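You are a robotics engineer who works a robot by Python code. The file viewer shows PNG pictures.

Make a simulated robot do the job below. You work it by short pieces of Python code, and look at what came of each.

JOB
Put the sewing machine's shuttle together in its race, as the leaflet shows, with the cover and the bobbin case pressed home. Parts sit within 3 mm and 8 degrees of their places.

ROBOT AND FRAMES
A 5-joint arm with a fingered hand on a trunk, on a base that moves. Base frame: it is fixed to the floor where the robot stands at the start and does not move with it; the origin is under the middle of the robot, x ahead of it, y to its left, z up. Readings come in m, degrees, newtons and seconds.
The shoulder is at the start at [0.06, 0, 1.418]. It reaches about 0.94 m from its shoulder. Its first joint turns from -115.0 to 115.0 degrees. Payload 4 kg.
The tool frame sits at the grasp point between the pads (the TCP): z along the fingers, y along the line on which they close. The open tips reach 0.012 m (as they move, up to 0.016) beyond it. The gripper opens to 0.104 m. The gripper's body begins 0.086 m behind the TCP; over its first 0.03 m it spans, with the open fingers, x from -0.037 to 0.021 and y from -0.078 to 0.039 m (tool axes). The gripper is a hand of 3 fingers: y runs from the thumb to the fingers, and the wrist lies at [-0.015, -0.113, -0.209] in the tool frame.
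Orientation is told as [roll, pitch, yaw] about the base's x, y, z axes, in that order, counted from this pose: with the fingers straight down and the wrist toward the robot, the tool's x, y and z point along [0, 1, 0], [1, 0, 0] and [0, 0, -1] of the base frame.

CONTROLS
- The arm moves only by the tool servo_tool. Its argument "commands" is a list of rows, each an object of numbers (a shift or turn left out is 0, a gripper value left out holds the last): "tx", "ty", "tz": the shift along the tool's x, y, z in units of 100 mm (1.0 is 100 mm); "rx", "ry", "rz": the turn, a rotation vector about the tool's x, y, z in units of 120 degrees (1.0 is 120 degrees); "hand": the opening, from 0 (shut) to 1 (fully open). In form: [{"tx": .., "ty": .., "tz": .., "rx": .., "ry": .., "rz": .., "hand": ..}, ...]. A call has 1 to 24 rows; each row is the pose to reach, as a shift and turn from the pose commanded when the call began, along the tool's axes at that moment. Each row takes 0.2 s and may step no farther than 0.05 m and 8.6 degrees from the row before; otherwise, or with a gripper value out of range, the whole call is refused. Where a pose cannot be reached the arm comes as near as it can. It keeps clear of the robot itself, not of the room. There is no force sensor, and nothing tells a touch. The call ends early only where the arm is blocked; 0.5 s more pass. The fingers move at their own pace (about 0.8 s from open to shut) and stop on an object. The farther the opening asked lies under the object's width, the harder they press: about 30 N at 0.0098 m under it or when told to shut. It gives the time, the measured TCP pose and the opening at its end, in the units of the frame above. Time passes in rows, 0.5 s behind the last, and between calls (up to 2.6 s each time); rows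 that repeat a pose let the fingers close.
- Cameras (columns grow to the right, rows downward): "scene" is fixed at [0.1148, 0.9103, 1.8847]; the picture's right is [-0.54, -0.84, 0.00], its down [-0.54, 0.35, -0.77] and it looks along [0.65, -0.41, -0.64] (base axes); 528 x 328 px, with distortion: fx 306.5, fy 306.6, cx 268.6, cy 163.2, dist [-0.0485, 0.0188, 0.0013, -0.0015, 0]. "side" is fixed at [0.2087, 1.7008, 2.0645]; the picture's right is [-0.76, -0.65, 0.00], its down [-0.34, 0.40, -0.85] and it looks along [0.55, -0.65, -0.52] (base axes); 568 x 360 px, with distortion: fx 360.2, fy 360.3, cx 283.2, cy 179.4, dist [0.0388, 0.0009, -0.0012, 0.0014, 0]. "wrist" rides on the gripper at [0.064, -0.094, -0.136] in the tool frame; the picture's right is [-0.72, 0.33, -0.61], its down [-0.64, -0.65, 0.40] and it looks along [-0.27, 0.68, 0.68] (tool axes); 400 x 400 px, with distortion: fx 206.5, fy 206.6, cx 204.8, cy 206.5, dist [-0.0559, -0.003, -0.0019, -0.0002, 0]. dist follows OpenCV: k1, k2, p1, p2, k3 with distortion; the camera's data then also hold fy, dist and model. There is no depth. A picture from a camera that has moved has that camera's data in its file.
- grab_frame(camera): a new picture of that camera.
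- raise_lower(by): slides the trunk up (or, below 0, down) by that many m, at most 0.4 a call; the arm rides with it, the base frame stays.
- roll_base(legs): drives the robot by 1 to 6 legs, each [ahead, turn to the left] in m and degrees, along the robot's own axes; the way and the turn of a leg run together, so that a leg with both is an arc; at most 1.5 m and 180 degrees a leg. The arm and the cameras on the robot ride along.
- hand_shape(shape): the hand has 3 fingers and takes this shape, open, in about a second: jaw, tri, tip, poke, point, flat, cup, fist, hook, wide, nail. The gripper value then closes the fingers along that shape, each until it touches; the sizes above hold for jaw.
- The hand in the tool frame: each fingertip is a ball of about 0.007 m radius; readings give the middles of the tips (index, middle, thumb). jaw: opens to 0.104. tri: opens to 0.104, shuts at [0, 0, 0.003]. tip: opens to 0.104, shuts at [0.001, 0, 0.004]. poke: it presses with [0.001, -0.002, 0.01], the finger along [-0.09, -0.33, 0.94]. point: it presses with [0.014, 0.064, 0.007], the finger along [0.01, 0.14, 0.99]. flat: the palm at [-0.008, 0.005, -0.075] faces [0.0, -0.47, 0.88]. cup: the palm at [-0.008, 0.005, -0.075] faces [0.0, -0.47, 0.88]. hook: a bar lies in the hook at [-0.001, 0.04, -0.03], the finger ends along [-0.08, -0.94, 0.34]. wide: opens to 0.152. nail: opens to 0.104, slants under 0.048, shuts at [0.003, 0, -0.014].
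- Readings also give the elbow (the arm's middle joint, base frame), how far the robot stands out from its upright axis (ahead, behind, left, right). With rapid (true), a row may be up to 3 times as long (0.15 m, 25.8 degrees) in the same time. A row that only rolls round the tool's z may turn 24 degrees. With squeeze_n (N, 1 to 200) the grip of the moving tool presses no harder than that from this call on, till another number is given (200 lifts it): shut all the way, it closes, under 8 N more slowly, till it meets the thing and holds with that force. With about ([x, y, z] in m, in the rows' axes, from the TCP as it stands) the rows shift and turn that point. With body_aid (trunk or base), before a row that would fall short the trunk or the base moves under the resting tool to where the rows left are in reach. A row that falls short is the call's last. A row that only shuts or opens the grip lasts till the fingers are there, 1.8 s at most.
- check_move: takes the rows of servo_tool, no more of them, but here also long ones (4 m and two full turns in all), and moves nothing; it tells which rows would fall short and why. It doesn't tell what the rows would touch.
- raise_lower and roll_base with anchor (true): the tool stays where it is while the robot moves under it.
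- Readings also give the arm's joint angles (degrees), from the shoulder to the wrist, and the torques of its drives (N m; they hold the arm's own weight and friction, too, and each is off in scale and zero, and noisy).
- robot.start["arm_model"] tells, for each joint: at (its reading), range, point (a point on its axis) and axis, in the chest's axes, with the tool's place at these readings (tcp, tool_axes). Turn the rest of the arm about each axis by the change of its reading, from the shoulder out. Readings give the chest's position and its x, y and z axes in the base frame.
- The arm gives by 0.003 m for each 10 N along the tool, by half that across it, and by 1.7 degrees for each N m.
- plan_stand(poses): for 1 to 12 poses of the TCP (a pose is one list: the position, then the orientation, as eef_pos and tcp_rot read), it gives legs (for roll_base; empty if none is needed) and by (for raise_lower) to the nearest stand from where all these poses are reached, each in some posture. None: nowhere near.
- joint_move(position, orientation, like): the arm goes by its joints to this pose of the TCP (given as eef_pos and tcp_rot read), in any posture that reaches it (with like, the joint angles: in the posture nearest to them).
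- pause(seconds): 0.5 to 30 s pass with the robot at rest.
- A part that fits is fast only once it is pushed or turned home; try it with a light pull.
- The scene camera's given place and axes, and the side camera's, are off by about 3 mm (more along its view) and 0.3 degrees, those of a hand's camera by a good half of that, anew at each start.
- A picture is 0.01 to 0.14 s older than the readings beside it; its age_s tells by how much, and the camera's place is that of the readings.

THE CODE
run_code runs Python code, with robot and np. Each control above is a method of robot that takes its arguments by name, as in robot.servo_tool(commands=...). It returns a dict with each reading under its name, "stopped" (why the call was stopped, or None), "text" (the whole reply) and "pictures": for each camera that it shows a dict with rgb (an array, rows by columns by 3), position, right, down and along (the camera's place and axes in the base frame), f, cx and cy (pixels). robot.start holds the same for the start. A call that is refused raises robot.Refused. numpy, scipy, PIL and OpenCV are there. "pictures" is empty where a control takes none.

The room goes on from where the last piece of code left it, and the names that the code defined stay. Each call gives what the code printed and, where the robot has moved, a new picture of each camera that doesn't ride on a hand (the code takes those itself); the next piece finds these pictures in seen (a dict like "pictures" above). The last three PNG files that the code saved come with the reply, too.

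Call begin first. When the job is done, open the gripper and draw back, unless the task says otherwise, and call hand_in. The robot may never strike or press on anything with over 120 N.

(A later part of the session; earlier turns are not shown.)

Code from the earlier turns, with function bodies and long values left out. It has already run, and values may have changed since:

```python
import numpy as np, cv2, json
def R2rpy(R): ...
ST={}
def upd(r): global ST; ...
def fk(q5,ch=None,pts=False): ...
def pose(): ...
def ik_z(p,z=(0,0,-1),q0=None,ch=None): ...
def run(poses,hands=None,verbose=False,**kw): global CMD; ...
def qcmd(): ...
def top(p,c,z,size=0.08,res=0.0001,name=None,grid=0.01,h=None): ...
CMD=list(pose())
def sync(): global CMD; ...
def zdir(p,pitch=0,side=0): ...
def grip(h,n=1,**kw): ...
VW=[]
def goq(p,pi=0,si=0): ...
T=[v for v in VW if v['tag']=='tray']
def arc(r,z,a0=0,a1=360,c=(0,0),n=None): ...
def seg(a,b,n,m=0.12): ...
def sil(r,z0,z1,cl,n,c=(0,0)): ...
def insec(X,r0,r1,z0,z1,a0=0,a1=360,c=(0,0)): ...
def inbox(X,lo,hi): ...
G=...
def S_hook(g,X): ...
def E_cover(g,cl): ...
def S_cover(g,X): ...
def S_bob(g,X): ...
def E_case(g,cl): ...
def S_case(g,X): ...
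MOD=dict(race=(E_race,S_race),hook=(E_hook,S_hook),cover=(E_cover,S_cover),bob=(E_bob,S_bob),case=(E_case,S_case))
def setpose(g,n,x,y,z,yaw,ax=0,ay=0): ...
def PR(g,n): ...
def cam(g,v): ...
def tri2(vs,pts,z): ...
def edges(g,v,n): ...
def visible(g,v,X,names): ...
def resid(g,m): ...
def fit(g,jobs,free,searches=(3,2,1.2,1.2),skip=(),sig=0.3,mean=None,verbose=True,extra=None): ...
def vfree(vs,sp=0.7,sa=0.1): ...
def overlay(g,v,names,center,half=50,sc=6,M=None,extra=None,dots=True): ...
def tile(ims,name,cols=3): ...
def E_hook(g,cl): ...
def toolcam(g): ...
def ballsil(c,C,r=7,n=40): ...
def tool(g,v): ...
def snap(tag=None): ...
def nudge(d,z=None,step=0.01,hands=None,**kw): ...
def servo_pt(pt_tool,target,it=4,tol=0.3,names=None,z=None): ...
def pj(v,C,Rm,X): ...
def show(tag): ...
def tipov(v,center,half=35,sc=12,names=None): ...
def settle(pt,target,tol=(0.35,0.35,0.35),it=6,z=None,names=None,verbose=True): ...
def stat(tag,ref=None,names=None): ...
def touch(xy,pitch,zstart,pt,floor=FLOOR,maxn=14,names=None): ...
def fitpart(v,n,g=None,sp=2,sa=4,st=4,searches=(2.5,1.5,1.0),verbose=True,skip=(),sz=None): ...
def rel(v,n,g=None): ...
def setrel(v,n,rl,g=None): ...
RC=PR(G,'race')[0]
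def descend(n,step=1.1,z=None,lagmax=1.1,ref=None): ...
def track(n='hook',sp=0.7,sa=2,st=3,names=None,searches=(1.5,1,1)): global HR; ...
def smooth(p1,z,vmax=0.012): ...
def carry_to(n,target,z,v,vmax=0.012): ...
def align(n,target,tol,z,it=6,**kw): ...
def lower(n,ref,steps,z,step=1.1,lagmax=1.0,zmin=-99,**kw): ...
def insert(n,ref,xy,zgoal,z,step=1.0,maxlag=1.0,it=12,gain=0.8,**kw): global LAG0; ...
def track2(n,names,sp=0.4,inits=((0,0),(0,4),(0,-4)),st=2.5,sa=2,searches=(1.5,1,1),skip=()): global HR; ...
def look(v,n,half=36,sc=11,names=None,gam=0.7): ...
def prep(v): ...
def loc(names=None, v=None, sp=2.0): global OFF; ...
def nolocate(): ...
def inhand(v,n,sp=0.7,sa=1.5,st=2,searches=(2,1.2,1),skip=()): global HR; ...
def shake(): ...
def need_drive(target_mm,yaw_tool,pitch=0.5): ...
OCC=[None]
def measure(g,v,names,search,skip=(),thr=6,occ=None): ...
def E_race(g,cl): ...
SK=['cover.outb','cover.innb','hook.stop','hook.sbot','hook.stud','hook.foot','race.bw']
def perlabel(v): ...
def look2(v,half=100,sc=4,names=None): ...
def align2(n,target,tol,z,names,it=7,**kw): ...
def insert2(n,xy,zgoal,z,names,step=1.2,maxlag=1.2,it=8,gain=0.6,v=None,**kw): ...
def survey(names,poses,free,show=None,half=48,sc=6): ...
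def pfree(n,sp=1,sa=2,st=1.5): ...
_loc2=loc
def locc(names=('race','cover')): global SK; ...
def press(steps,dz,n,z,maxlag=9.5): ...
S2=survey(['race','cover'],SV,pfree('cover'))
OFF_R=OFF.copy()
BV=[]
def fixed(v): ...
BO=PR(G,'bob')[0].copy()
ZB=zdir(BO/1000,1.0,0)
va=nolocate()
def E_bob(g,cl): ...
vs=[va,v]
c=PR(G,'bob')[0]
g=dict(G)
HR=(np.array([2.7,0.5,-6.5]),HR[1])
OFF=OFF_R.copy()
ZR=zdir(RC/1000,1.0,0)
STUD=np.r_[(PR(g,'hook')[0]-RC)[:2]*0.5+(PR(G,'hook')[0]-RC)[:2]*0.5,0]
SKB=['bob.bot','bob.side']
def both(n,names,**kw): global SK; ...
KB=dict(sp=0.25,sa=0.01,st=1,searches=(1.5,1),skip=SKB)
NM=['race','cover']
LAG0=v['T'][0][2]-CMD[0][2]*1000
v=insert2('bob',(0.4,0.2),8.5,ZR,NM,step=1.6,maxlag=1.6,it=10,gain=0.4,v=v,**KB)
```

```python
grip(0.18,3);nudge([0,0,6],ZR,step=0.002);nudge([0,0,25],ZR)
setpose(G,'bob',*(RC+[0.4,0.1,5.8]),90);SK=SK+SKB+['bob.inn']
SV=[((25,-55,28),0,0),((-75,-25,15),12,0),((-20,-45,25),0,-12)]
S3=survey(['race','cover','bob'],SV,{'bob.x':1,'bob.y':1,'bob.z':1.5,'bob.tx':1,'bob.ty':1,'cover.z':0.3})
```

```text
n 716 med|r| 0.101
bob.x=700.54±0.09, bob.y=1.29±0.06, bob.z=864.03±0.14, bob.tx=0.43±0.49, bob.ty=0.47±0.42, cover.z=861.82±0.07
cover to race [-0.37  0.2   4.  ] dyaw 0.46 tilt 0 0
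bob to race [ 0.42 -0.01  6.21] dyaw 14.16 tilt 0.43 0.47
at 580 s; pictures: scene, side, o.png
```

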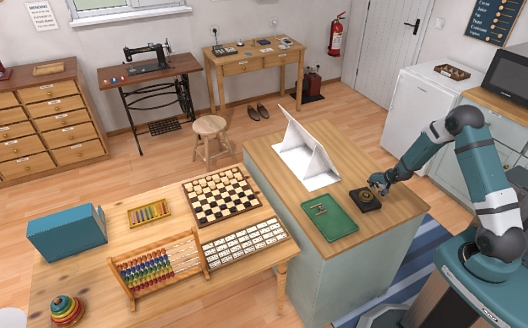

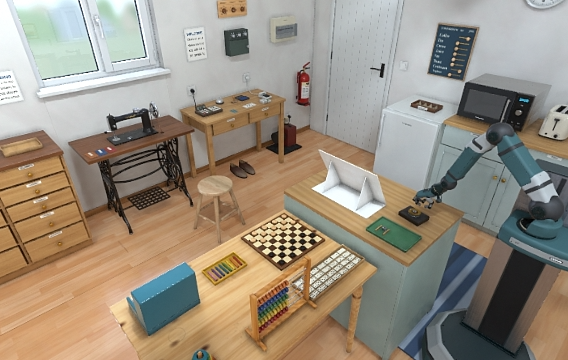

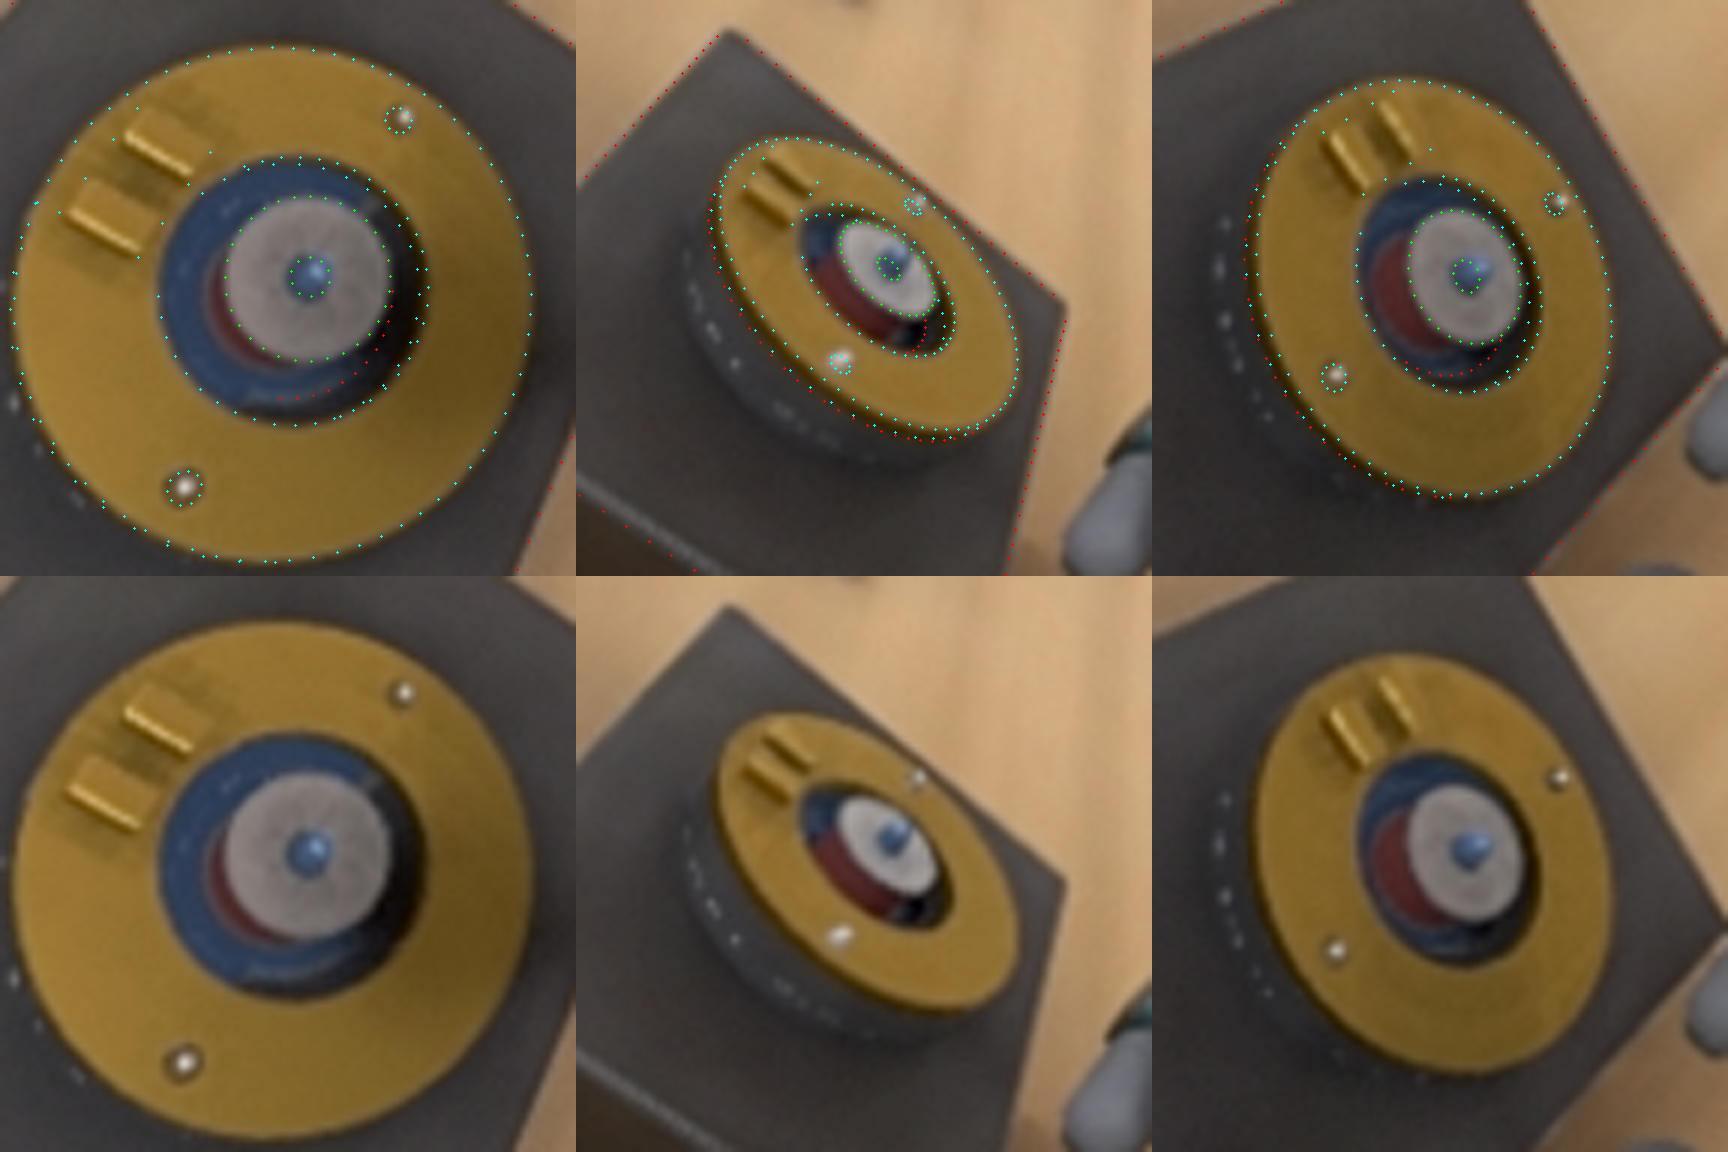

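```python
OFF_R=OFF.copy()
goq((0.70,0.05,0.92));goq((0.70,0.22,0.92))
r=upd(robot.roll_base(legs=[[-0.15,0]]));sync();print(r['robot x, y, heading'],r['chest axes'][2])
grip(0.31,3,squeeze_n=10)
OFF=np.array([-1.,0.3,0,0,0,0.]);setpose(G,'case',774.3,204.6,836.9,133.2);KV=[]
goq((0.74,0.15,0.90))
for p,pi,si in (((0.75,0.145,0.862),0,0),((0.79,0.165,0.862),-14,0),((0.715,0.135,0.858),8,0),((0.77,0.165,0.866),0,12)):
    goq(p,pi,si);v=nolocate();KV.append(v)
    fit(G,[(v,['case'])],vfree([v],1.5,0.06),searches=(4,2.5,1.5,1),skip=SK+['case.f1','case.f2','case.f3'],verbose=False);print(np.round([G[f"v{v['id']}.{k}"] for k in 'xyzabc'],2))
fit(G,[(v,['case']) for v in KV],{**vfree(KV,0.45,0.06),'case.x':3,'case.y':3,'case.z':3,'case.a':4,'f_w':0.5,'f_l':1},searches=(2,1.5,1,1),skip=SK)
tile([overlay(G,v,['case'],PR(G,'case')[0]+[-4,4,0],36,6) for v in KV]+[overlay(G,v,['case'],PR(G,'case')[0]+[-4,4,0],36,6,dots=False) for v in KV],'o.png',4)
```

```text
[0.1684, -0.0932, 84.8] [-0.0085, 0.002, 1.0]
[-2.25 -0.36 -0.45  0.    0.    0.  ]
[-1.78 -0.44  0.81  0.    0.    0.  ]
[-1.17 -1.22 -1.13 -0.    0.    0.  ]
[-2.46 -0.91  0.3  -0.    0.    0.  ]
n 303 med|r| 0.138
case.x=776.58±0.31, case.y=205.37±0.23, case.z=836.70±0.39, case.a=134.45±0.19, f_w=1.84±0.05, f_l=26.33±0.13
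at 600 s; pictures: scene, side, o.png
```

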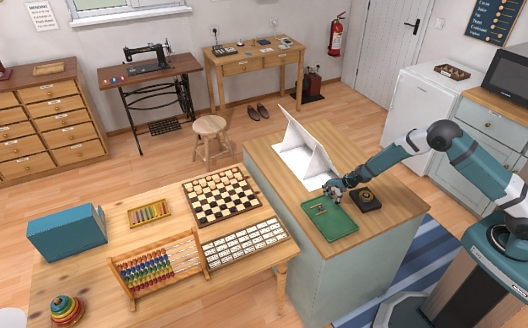

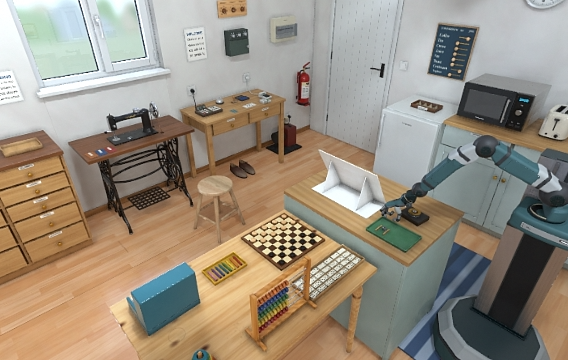

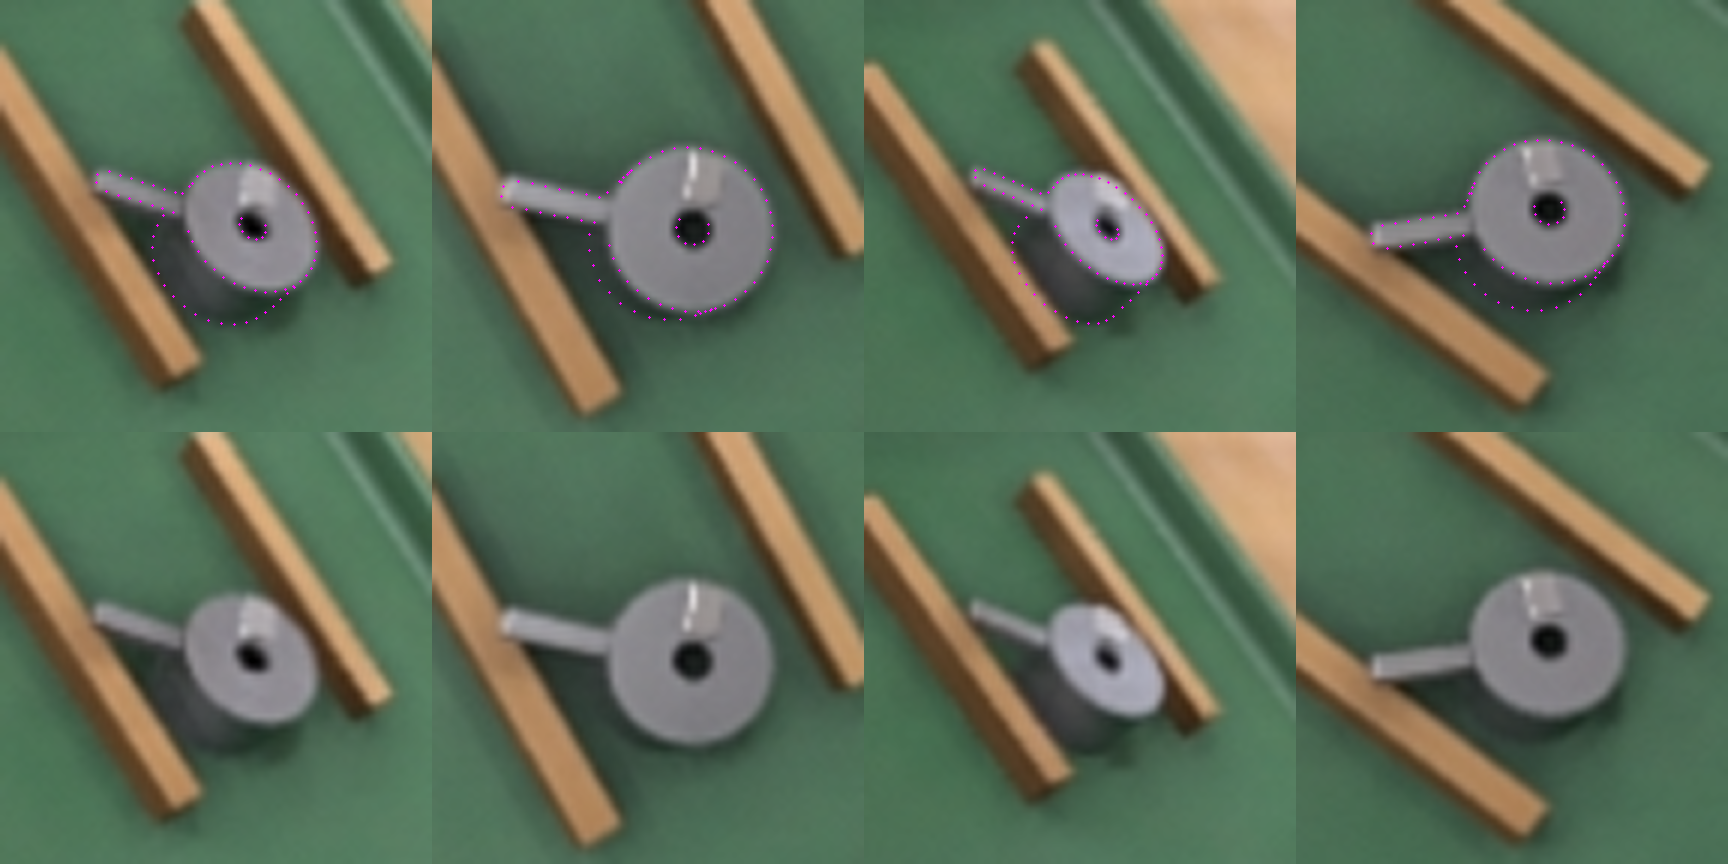

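```python
def E_case(g,cl):
    z=g['f_z']
    return dict(out=arc(g['k_R'],0,108,432,n=36),inn=arc(g['k_r'],0,50,310,n=8),f1=seg((g['f_w'],g['k_R']+1,z),(g['f_w'],g['f_l'],z),8),f2=seg((-g['f_w'],g['k_R']+1,z),(-g['f_w'],g['f_l'],z),8),f3=seg((-1,g['f_l'],z),(1,g['f_l'],z),2),bot=arc(g['k_R'],-g['k_h'],n=32),side=sil(g['k_R'],-g['k_h'],0,cl,4))
def S_case(g,X): return insec(X,g['k_r'],g['k_R'],-g['k_h'],0)|inbox(X,(-g['f_w'],10,g['f_z']-g['f_t']),(g['f_w'],g['f_l'],g['f_z']))
MOD['case']=(E_case,S_case);G['f_z']=-1.0
VS=KV+BV+T[:4]+VW[3:5]
for v in BV+T[:4]+VW[3:5]:
    g=G;fit(G,[(v,['case'])],{f"v{v['id']}.{k}":3 for k in 'xy'},searches=(4,2.5,1.5),skip=SK+['case.f1','case.f2','case.f3','case.bot','case.side'],verbose=False)
fr={f"v{v['id']}.{k}":(2 if k in'xy' else 0.5) for v in VS for k in 'xyz'}
fit(G,[(v,['case']) for v in VS],{**fr,'case.a':4,'f_w':0.5,'f_l':1,'f_z':1.5},searches=(2,1.5,1,1),skip=SK+['case.bot','case.side'])
for v in VS:
    g=dict(G);fit(g,[(v,['case'])],{'case.a':4,'case.x':1,'case.y':1},searches=(1.2,1),skip=SK+['case.bot','case.side'],verbose=False);print(round(g['case.a'],2),end=' ')
# lugs as seen now
tile([top(fixed(S3[0]),(RC[0]/1000+0.005,RC[1]/1000+0.018),(RC[2]+7)/1000,0.04,0.00005,grid=0.005),top(fixed(S3[2]),(RC[0]/1000+0.005,RC[1]/1000+0.018),(RC[2]+7)/1000,0.04,0.00005,grid=0.005)],'o.png',2)
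```

```text
n 806 med|r| 0.09
case.a=132.58±0.15, f_w=1.96±0.03, f_l=26.01±0.08, f_z=-1.68±0.09
132.73 132.59 131.68 132.23 132.64 132.82 132.67 133.27 132.77 132.25 132.06 132.86 133.68
at 600 s; pictures: o.png
```

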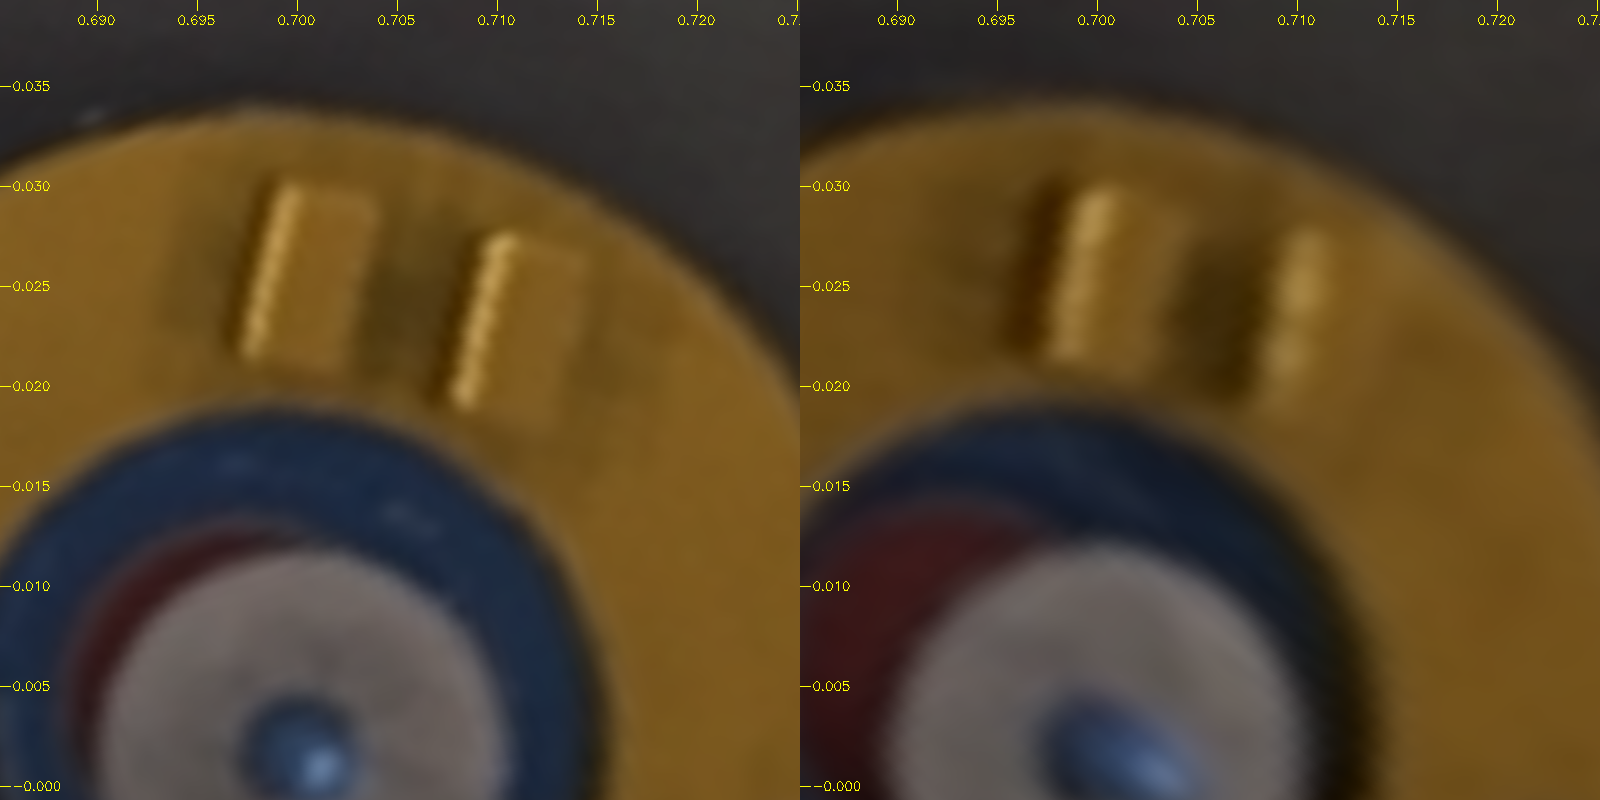

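```python
for v in KV: pass
fit(G,[(v,['case']) for v in KV],{**vfree(KV,0.45,0.06),'case.x':3,'case.y':3,'case.z':3},searches=(4,2.5,1.5,1),skip=SK)
OFF=np.zeros(6);STATIC=['case'];KS=PR(G,'case')[0].copy();ZK=zdir(KS/1000,1.0,0);PIN=np.array([2.4,0.6,-8.5])
goq((0.77,0.18,0.868));goq(tuple((KS+[0,0,20])/1000),1,0)
v=settle(PIN,KS+[0,0,8],z=ZK,tol=(.6,.6,1),it=4)
v=settle(PIN,KS+[0,0,0],z=ZK,tol=(.6,.6,.5),it=4);v0=v
grip(0.0,7,squeeze_n=6);va=nolocate();fitpart(va,'case',sp=1.5,sa=3,st=0,sz=0.15);HR=rel(va,'case');print(HR[0],ST['opening'],va['ft']*1000,va['tq'])
nudge([0,0,11],ZK,step=0.002)
v=nolocate();inhand(v,'case',sp=0.4,sa=2,st=3);vs=[v0,va,v]
shake();upd(robot.pause(seconds=3));v=nolocate();inhand(v,'case',sp=0.4,sa=2,st=3)
shake();v=nolocate();inhand(v,'case',sp=0.4,sa=2,st=3)
c=PR(G,'case')[0]
tile([overlay(G,v0,['case'],KS,36,8),overlay(G,v,['case'],c,36,8,dots=False),overlay(G,v,['case'],c,36,8)],'o.png',3)
```

```text
n 308 med|r| 0.102
case.x=776.52±0.30, case.y=205.41±0.23, case.z=836.84±0.36
  err [  0.62   0.72 -18.86] rpy [-0.05 -0.91 19.33] tq [ -0.28 -22.92  -4.79  -0.91   0.09]
  err [-0.88  0.34  0.13] rpy [-0.08 -0.9  19.37] tq [ -0.05 -23.75  -4.3   -1.01   0.09]
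  err [ 0.04 -0.13  0.27] rpy [-0.08 -0.89 19.36] tq [ -0.12 -23.01  -4.76  -0.99   0.15]
  err [ 0.04 -0.1  -7.7 ] rpy [-0.08 -0.89 19.36] tq [ -0.12 -23.01  -4.76  -0.99   0.15]
  err [-1.01  0.24  0.1 ] rpy [-0.04 -0.88 19.34] tq [  0.06 -22.81  -4.83  -0.94   0.07]
  err [-0.21  0.2   0.24] rpy [-0.03 -0.89 19.37] tq [ -0.58 -23.67  -4.44  -0.95   0.07]
n 47 med|r| 0.181
case.x=776.28±0.17, case.y=206.29±0.09, case.z=836.86±0.15, case.a=130.59±0.46
[ 2.9605  0.732  -7.7892] 0.0163 [[  2.8  15.3 -12.4]
 [ -9.6  -3.1 -58. ]
 [  3.  -18.4 -14.6]] [  0.63 -21.53  -4.66  -0.54   0.05]
case rel [ 2.9   0.42 -7.75] yaw 131.0 tilt 0.8 0.19 n 49 med 0.16 open 0.0162 t 610.4
case rel [ 2.79  0.2  -7.91] yaw 132.13 tilt 1.47 -0.9 n 50 med 0.17 open 0.016 t 615.1
case rel [ 2.89  0.16 -7.96] yaw 131.94 tilt 0.71 0.65 n 47 med 0.17 open 0.0163 t 617.1
at 617 s; pictures: scene, side, o.png
```

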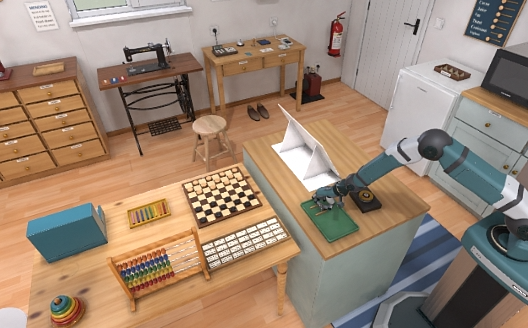

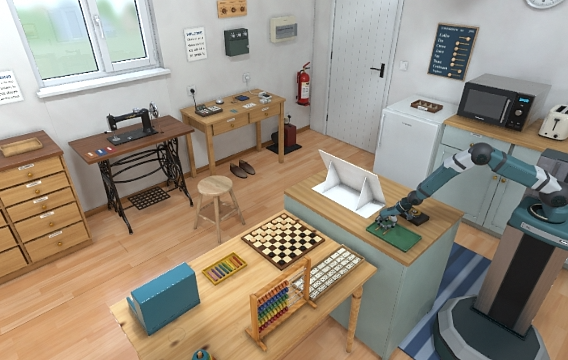

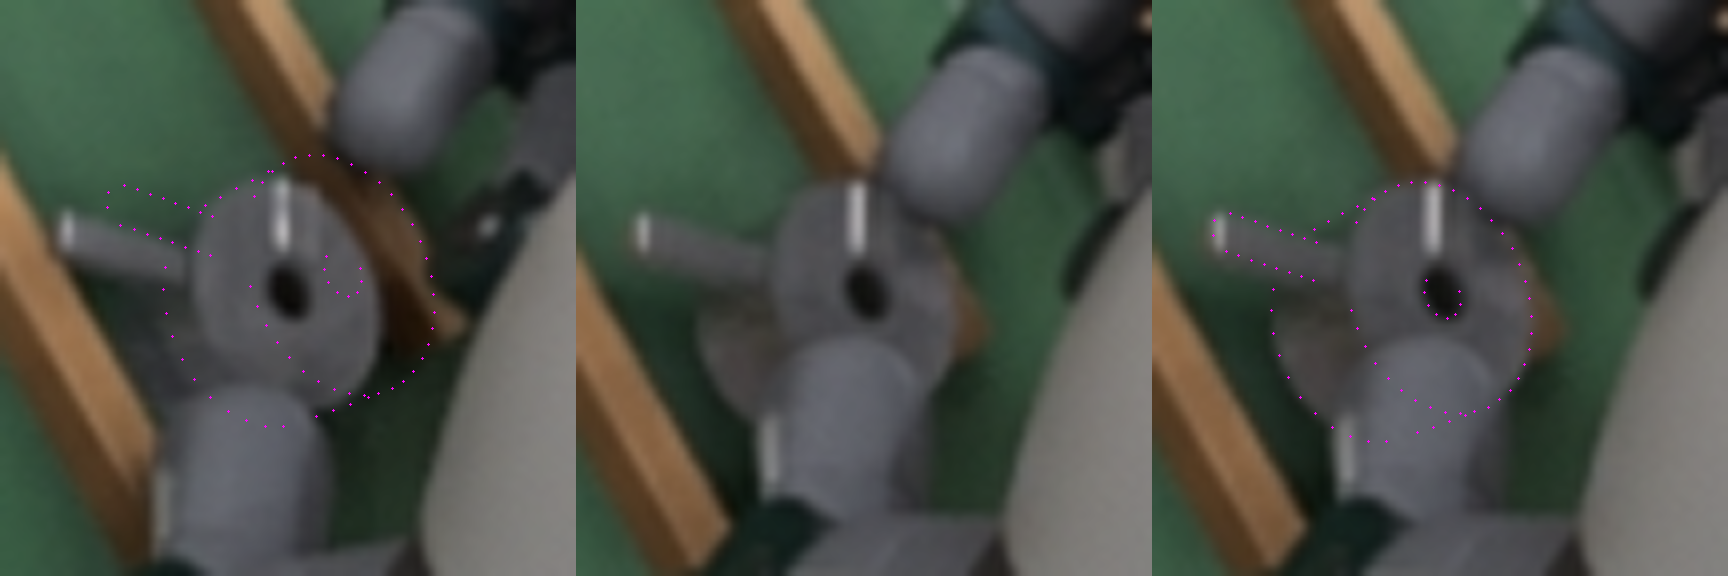

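```python
YT=R2rpy(v['T'][1])[2]-(131.7-76.6);print(YT)
smooth(CMD[0]+[0,0,0.045],ZK,0.012)
KC=dict(sp=0.3,sa=2,st=2)
def leg(p,legs):
    p=np.array(p);smooth(p,zdir(p,1,0),0.025)
    r=upd(robot.roll_base(legs=legs));sync();print(r['robot x, y, heading'],r['eef_pos'],r['tcp_rot'],r['stopped'],r['chest axes'][2])
    v=nolocate();inhand(v,'case',**KC);print('yaw in hand',round(G['case.a']-R2rpy(v['T'][1])[2],2));return v
v=leg((0.69,0.07,0.885),[[0.19,0]])
assert abs(HR[0][2]+7.9)<1 and ST['opening']>0.014
v=leg((0.69,0.085,0.885),[[0.17,0]])
assert abs(HR[0][2]+7.9)<1 and ST['opening']>0.014
v=leg((0.70,0.255,0.885),[[0,-18]])
print(need_drive(RC+[2.5,0,5],YT,1.0))
look(v,'case',40,10)
```

```text
-35.61172409718009
[0.1855, 0.0951, 84.5] [0.713, 0.2534, 0.8814] [0.1, -0.9, 8.6] None [-0.0047, 0.0018, 1.0]
case rel [ 2.68  0.38 -8.25] yaw 121.4 tilt 3.66 -0.61 n 46 med 0.17 open 0.0166 t 624.4
yaw in hand 112.76
[0.2023, 0.2651, 84.6] [0.7054, 0.2562, 0.8841] [0.2, -1.2, -9.7] None [-0.0001, -0.0005, 1.0]
case rel [ 2.71  0.28 -8.23] yaw 102.95 tilt 3.58 -1.87 n 52 med 0.26 open 0.0166 t 629.8
yaw in hand 112.69
[0.2043, 0.2643, 66.4] [0.674, 0.1034, 0.8852] [-0.1, -1.0, -27.6] None [0.0, -0.0002, 1.0]
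case rel [ 2.68  0.35 -8.34] yaw 86.79 tilt 3.11 -2.28 n 51 med 0.13 open 0.0166 t 632.9
yaw in hand 114.47
(np.float64(0.0016091856286915833), (array([102.2,  50.5, 107.1, -15.6,   0. ]), np.float64(1.2158307693965753e-10)), np.float64(-1.0050626997326617e-10))
at 633 s; pictures: scene, side, o.png
```

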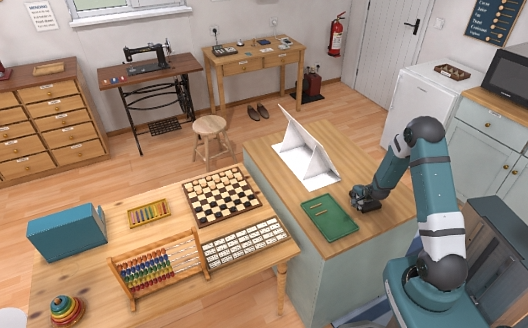

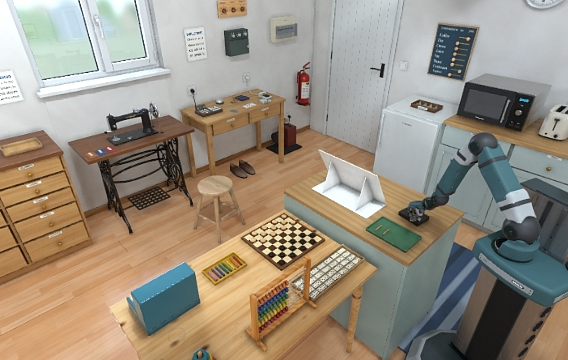

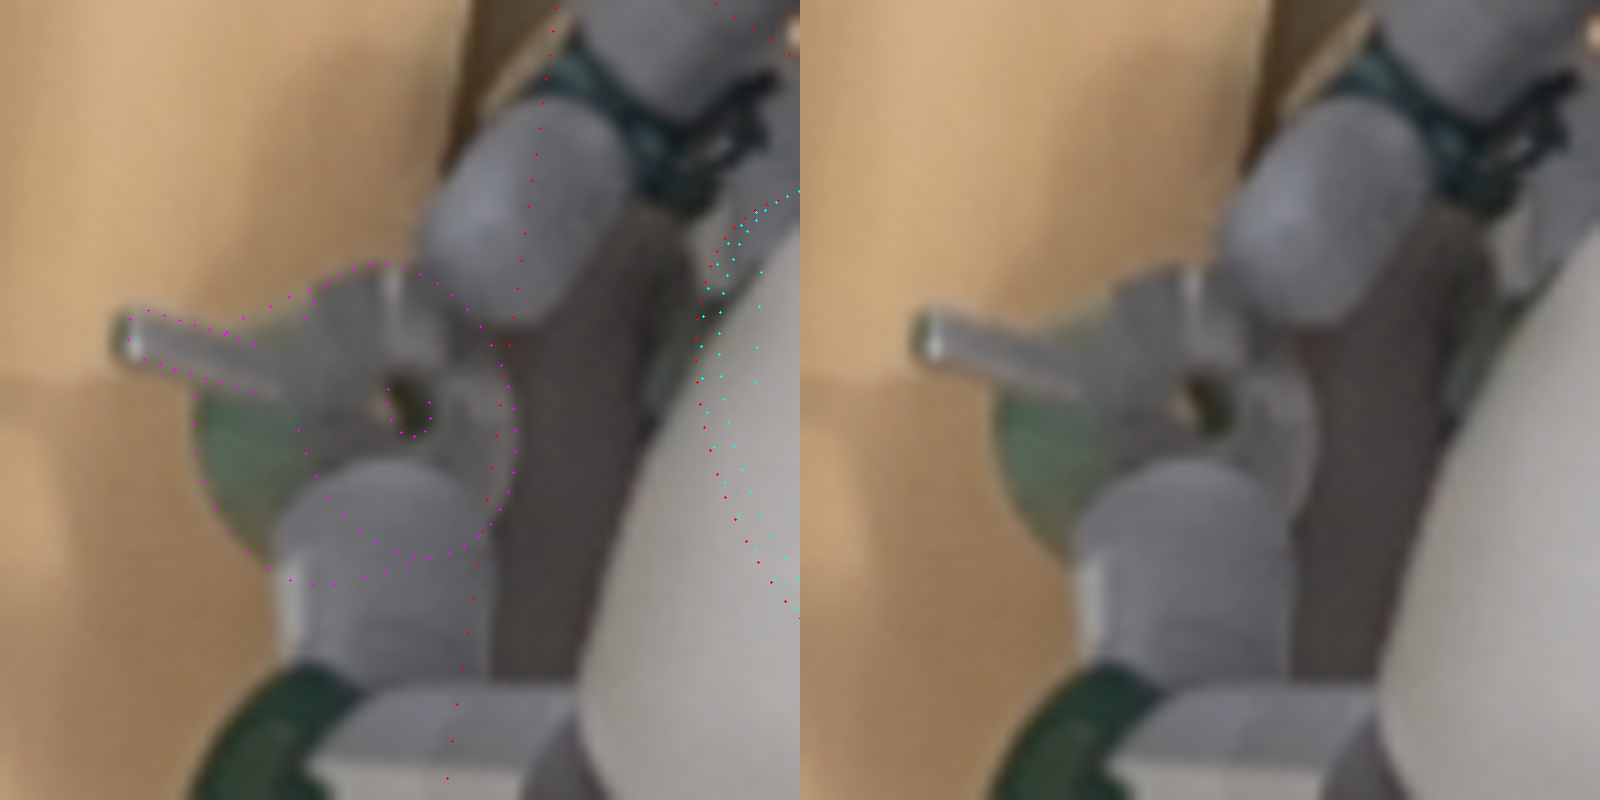

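```python
p=np.array([0.68,0.185,0.885]);ZT=zdir(p,1,0);smooth(p,ZT,0.025);smooth([0.68,0.185,0.836],ZT,0.012)
v=nolocate();inhand(v,'case',**KC);vb=v;base=v['tq'];l0=v['tcp'][0][2]-CMD[0][2]
for i in range(10):
    nudge([0,0,-1.2],ZT);v=nolocate();inhand(v,'case',**KC);lag=(v['tcp'][0][2]-CMD[0][2]-l0)*1000
    print('   z',round(G['case.z'],2),'lag',round(lag,2),np.round(v['tq']-base,2))
    if v['tq'][3]-base[3]>0.4 and v['tq'][1]-base[1]>1.5: break
vd=v;g=dict(G);g['case.tx']=g['case.ty']=0;fitpart(v,'case',g=g,sp=0.6,sa=3,st=0);print('level fit',rel(v,'case',g)[0],g['case.a']-R2rpy(v['T'][1])[2]);HRL=rel(v,'case',g)
nudge([0,0,10],ZT,step=0.003);v=nolocate();HR=HRL;inhand(v,'case',**KC);print(G['case.a']-R2rpy(v['T'][1])[2])
def crop(v,sc=9): return cv2.resize(v['rgb'][212:282,165:235],None,fx=sc,fy=sc,interpolation=cv2.INTER_CUBIC)
tile([crop(vb),crop(vd),crop(v)],'o.png',3)
```

```text
case rel [ 2.78  0.3  -8.29] yaw 95.65 tilt 3.77 -2.19 n 39 med 0.15 open 0.0166 t 636.4
case rel [ 3.26  0.13 -8.01] yaw 94.59 tilt 2.93 -3.73 n 39 med 0.18 open 0.016 t 636.9
   z 843.68 lag 0.66 [-0.59  0.51  0.08  0.05 -0.01]
case rel [ 3.35 -0.02 -7.89] yaw 94.27 tilt 3.13 -4.02 n 39 med 0.22 open 0.016 t 637.4
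   z 842.93 lag 1.23 [-0.16  0.57 -0.06  0.1   0.02]
case rel [ 3.36 -0.05 -7.87] yaw 93.72 tilt 3.32 -4.75 n 36 med 0.16 open 0.016 t 637.9
   z 840.69 lag 0.21 [-0.42  0.43 -0.13  0.12  0.  ]
case rel [ 3.36 -0.11 -7.84] yaw 93.77 tilt 3.68 -5.33 n 37 med 0.24 open 0.016 t 638.4
   z 838.97 lag -0.29 [-0.44  0.49 -0.28  0.08  0.  ]
case rel [ 3.37 -0.24 -7.8 ] yaw 93.44 tilt 3.58 -5.7 n 43 med 0.15 open 0.016 t 638.9
   z 837.7 lag -0.32 [-0.19 -0.12 -0.04  0.15  0.  ]
case rel [ 3.53 -0.23 -7.83] yaw 92.9 tilt 2.02 -5.81 n 44 med 0.2 open 0.0163 t 639.4
   z 837.71 lag 0.86 [-0.14  0.47 -0.02  0.26 -0.09]
case rel [ 3.22  0.03 -8.16] yaw 92.48 tilt 1.78 -6.22 n 39 med 0.22 open 0.0165 t 639.9
   z 836.86 lag 0.89 [ 0.37  2.37  0.45  0.42 -0.1 ]
n 44 med|r| 0.156
case.x=680.67±0.26, case.y=188.20±0.28, case.z=836.87±0.40, case.a=92.98±0.52
level fit [ 3.4472  0.4299 -8.1649] 111.61558281178755
case rel [ 3.23  0.46 -8.23] yaw 94.01 tilt 2.66 -0.27 n 37 med 0.2 open 0.0165 t 641.0
112.69707705947474
at 641 s; pictures: scene, side, o.png
```

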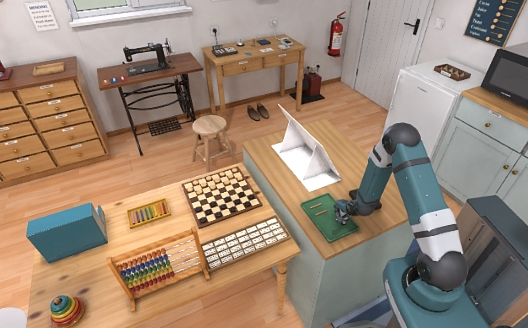

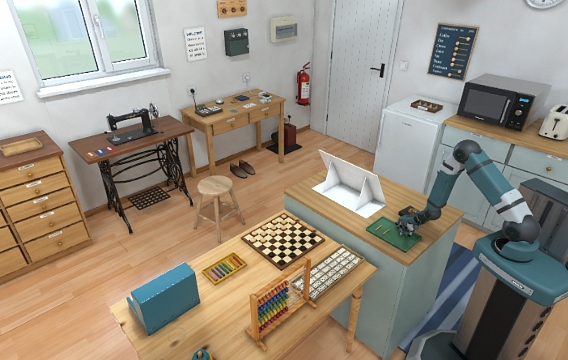

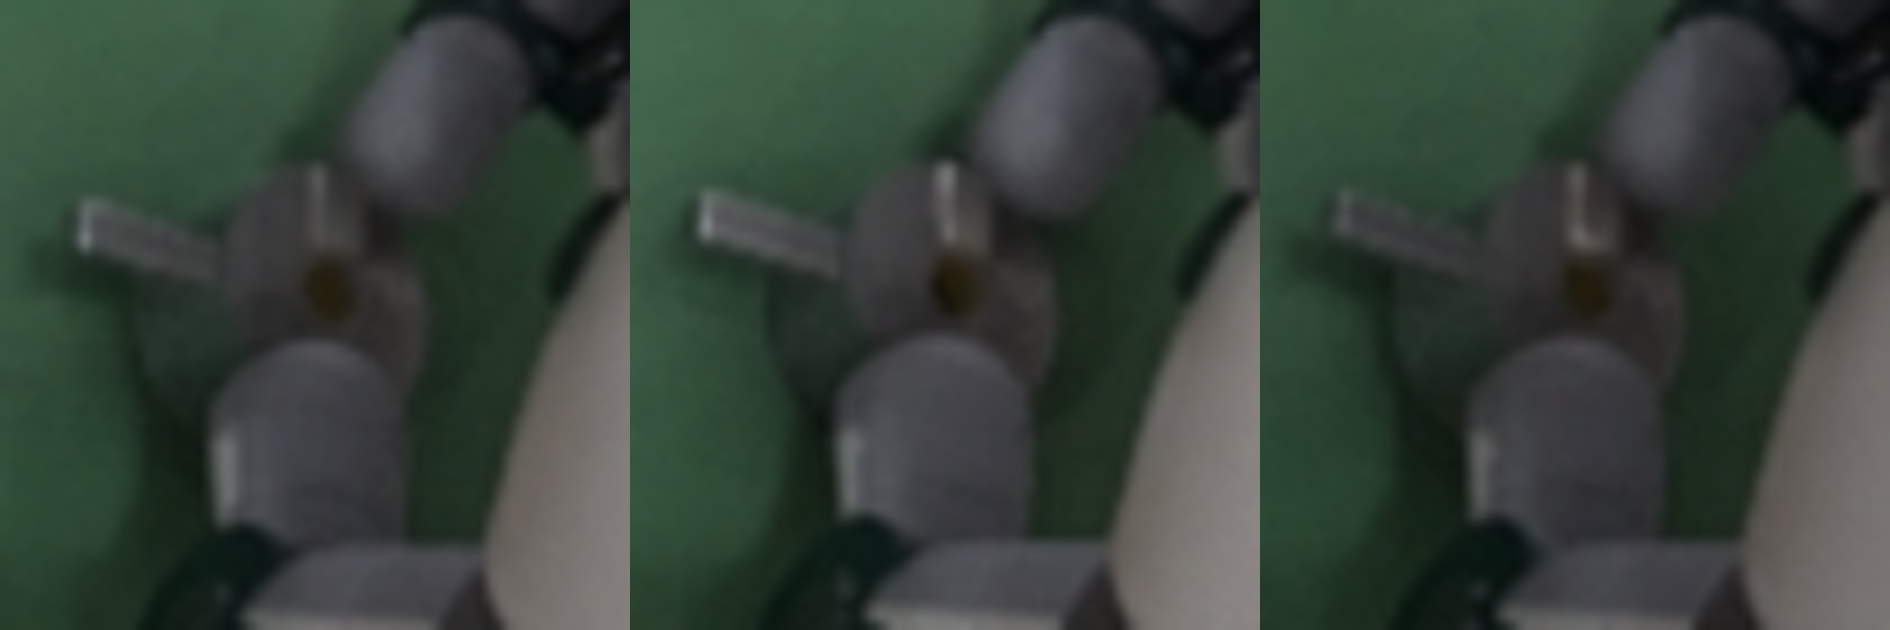

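```python
HR=HRL
smooth(CMD[0]+[0,0,0.038],ZT,0.012)
OFF=OFF_R.copy();OFF[3:]=0;print(OFF);ZR=zdir(RC/1000,1.0,0);v=nolocate()
BP=PR(G,'bob')[0]-RC
carry_to('case',RC+[BP[0],BP[1],27],ZR,v,0.025)
SK=[k for k in SK if k!='race.bn']+['race.bn']
NM=['race','cover','bob']
def bothk(wide=False):
    global HR,OFF,SK
    HR=HRK
    if wide:
        v=nolocate();setrel(v,'case',HR);OCC[0]=NM+['case']
        fit(G,[(v,['cover','race'])],vfree([v],2,0.08),searches=(3,2,1.2),skip=SK+['race.inn','race.drv','race.out'],verbose=False);OCC[0]=None
        OFF=np.array([G[f"v{v['id']}.{k}"] for k in 'xyzabc']);print('OFF',np.round(OFF,2))
    return both('case',NM,sp=0.3,sa=2,st=0.7,searches=(1.5,1,1))
HRK=HRL
v=bothk(True);perlabel(v)
look2(v,55,8)
```

```text
[-3.925   1.5946 -0.1575  0.      0.      0.    ]
OFF [-4.35  2.41 -0.34  0.01 -0.1  -0.02]
case rel [ 3.51  0.49 -8.2 ] yaw 75.89 tilt 0.7 -0.24 n 48 med 0.34 open 0.0163 t 645.2
    to race [-0.33  0.11 27.28] dyaw 0.05 sd [0.09 0.13 0.2 ] lag 0.18 tq [ -0.13 -20.5   -3.91  -0.95   0.04]
race {'be': (22, 0.03), 'bs': (9, 0.03)}
cover {'h1': (9, -0.2), 'h2': (1, -1.1), 'inn': (11, -0.07), 'out': (45, -0.03)}
bob {'out': (10, 0.21)}
at 645 s; pictures: scene, side, o.png
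```

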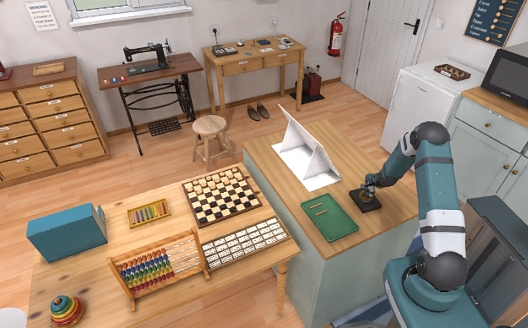

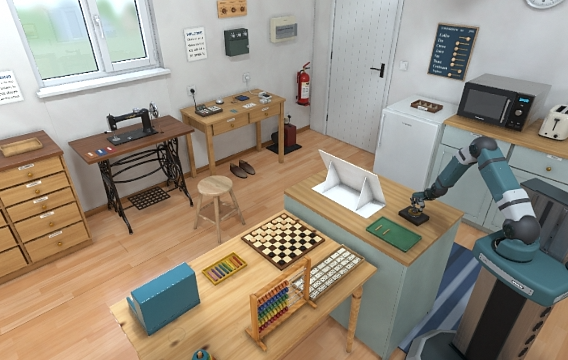

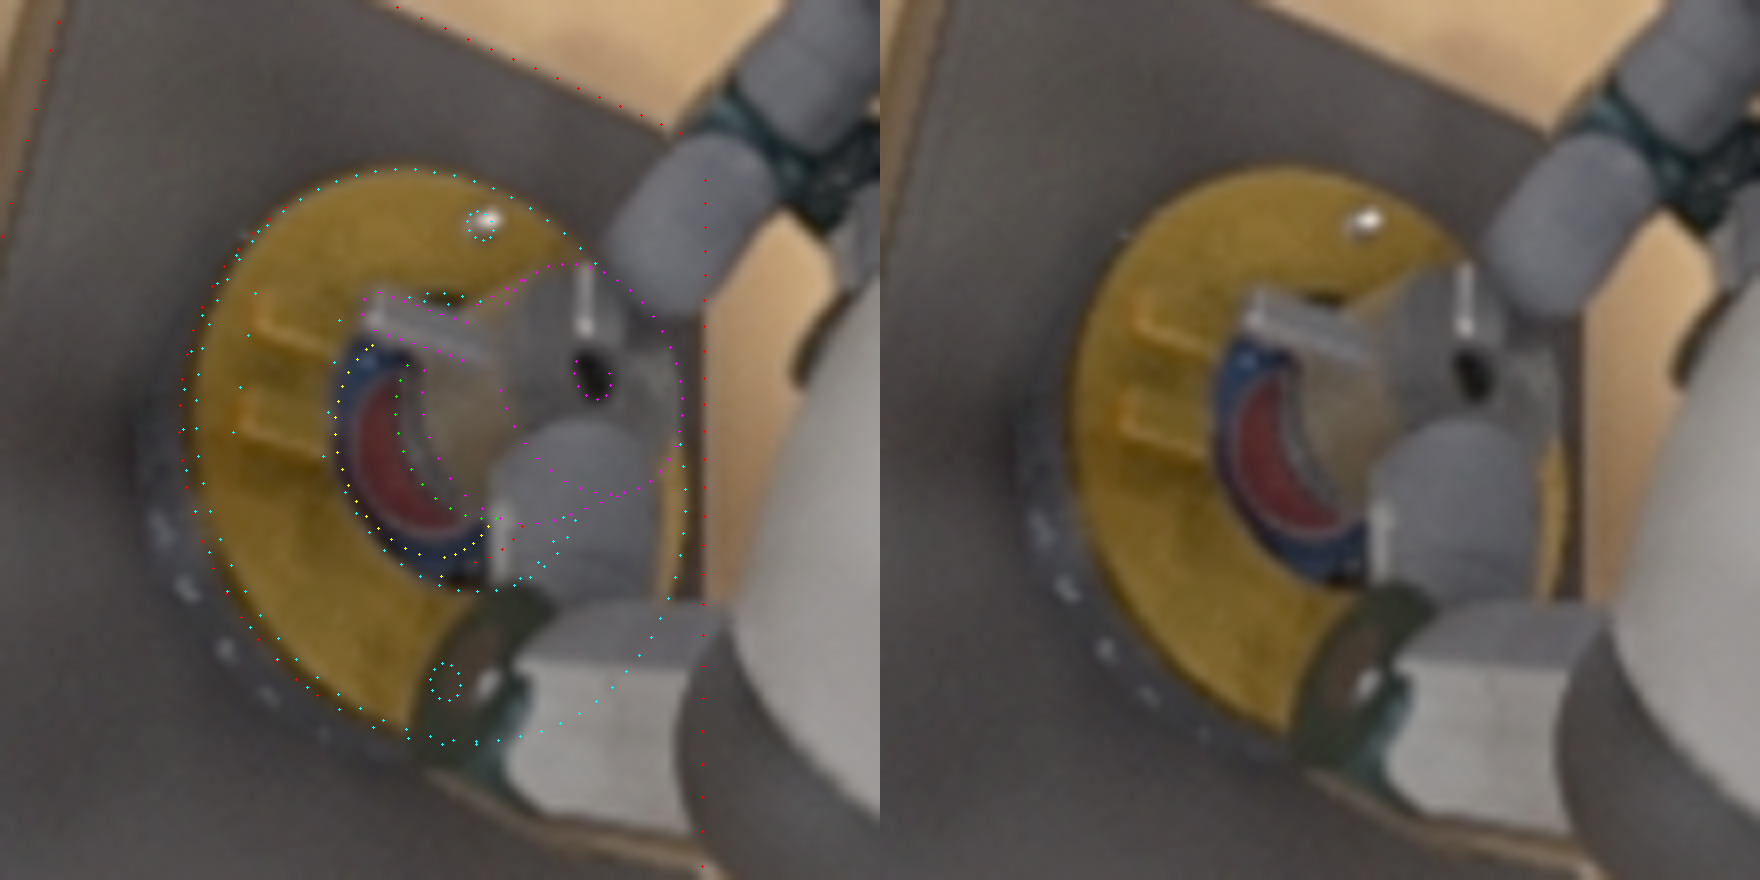

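```python
TG=np.array([0.42,0.0])
def alignk(target,tol,it=6):
    for i in range(it+1):
        v=bothk();e=np.array(target)-PR(G,'case')[0]
        if np.all(np.abs(e)<tol) or i==it: return v
        if np.linalg.norm(e)<1.2:
            c=CMD[0].copy();q=qcmd();run([fk(ik_z(c+(0.7*e+d)/1000,ZR,q)[0]) for d in(np.array([0,0,2.]),np.zeros(3),np.zeros(3))])
        else: nudge(e,ZR,step=0.004)
v=alignk(RC+[*TG,20.6],(.3,.3,.6));LAG0=v['T'][0][2]-CMD[0][2]*1000;base=v['tq']
def downk(n,zgoal,step=1.2,maxlag=1.2,gain=0.5):
    global v
    for i in range(n):
        o=PR(G,'case')[0]-RC;lag=v['T'][0][2]-CMD[0][2]*1000-LAG0
        if o[2]<zgoal or lag>maxlag: break
        nudge(np.r_[gain*(TG-o[:2]),-step],ZR);v=bothk()
downk(4,16.5)
look2(v,45,10)
```

```text
case rel [ 3.44  0.46 -8.21] yaw 75.3 tilt 0.73 -0.32 n 46 med 0.31 open 0.0163 t 645.2
    to race [-0.38  0.07 27.28] dyaw -0.53 sd [0.1  0.13 0.2 ] lag 0.16 tq [ -0.13 -20.5   -3.91  -0.95   0.04]
case rel [ 3.68  0.49 -8.11] yaw 75.82 tilt 0.76 -0.49 n 49 med 0.24 open 0.0163 t 645.9
    to race [ 1.34 -0.01 21.08] dyaw -0.02 sd [0.11 0.14 0.21] lag 0.73 tq [ -0.64 -20.69  -4.23  -0.94   0.05]
case rel [ 3.68  0.5  -8.14] yaw 75.85 tilt 0.54 -0.53 n 51 med 0.22 open 0.0163 t 646.7
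    to race [-0.3  -0.19 20.63] dyaw 0.02 sd [0.11 0.14 0.22] lag 0.59 tq [ -0.24 -19.97  -4.5   -0.81   0.07]
case rel [ 3.67  0.52 -8.19] yaw 75.6 tilt 0.54 -0.45 n 51 med 0.28 open 0.0163 t 647.6
    to race [ 0.27  0.43 19.86] dyaw -0.24 sd [0.1  0.14 0.21] lag -0.21 tq [ -0.33 -20.18  -4.36  -1.01   0.09]
case rel [ 3.66  0.45 -8.11] yaw 76.74 tilt 0.63 -0.54 n 51 med 0.18 open 0.0162 t 648.5
    to race [ 0.36  0.06 20.98] dyaw 0.91 sd [0.1  0.14 0.2 ] lag 0.48 tq [ -0.27 -20.42  -4.    -0.89   0.05]
case rel [ 3.49 -0.06 -7.83] yaw 76.11 tilt 0.34 -0.15 n 45 med 0.29 open 0.0157 t 649.1
    to race [-0.36  0.41 19.28] dyaw 0.27 sd [0.11 0.14 0.22] lag -0.22 tq [ -0.06 -20.29  -4.36  -0.94   0.11]
case rel [ 3.43 -0.06 -7.88] yaw 76.08 tilt 0.3 -0.11 n 40 med 0.37 open 0.0157 t 649.6
    to race [-0.61  0.53 18.42] dyaw 0.24 sd [0.12 0.15 0.23] lag 0.08 tq [ -0.27 -20.8   -4.31  -1.01   0.12]
case rel [ 3.31 -0.21 -7.83] yaw 75.48 tilt 0.16 -0.08 n 42 med 0.26 open 0.0157 t 650.1
    to race [-0.62  0.15 16.75] dyaw -0.36 sd [0.12 0.15 0.22] lag -0.34 tq [ -0.27 -20.29  -4.42  -0.98   0.12]
case rel [ 3.28 -0.03 -7.93] yaw 76.3 tilt 0.43 -0.19 n 43 med 0.37 open 0.0156 t 650.6
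    to race [ 0.97  0.34 15.83] dyaw 0.46 sd [0.13 0.16 0.23] lag -0.17 tq [ -0.58 -20.31  -4.48  -1.08   0.12]
at 651 s; pictures: scene, side, o.png
```

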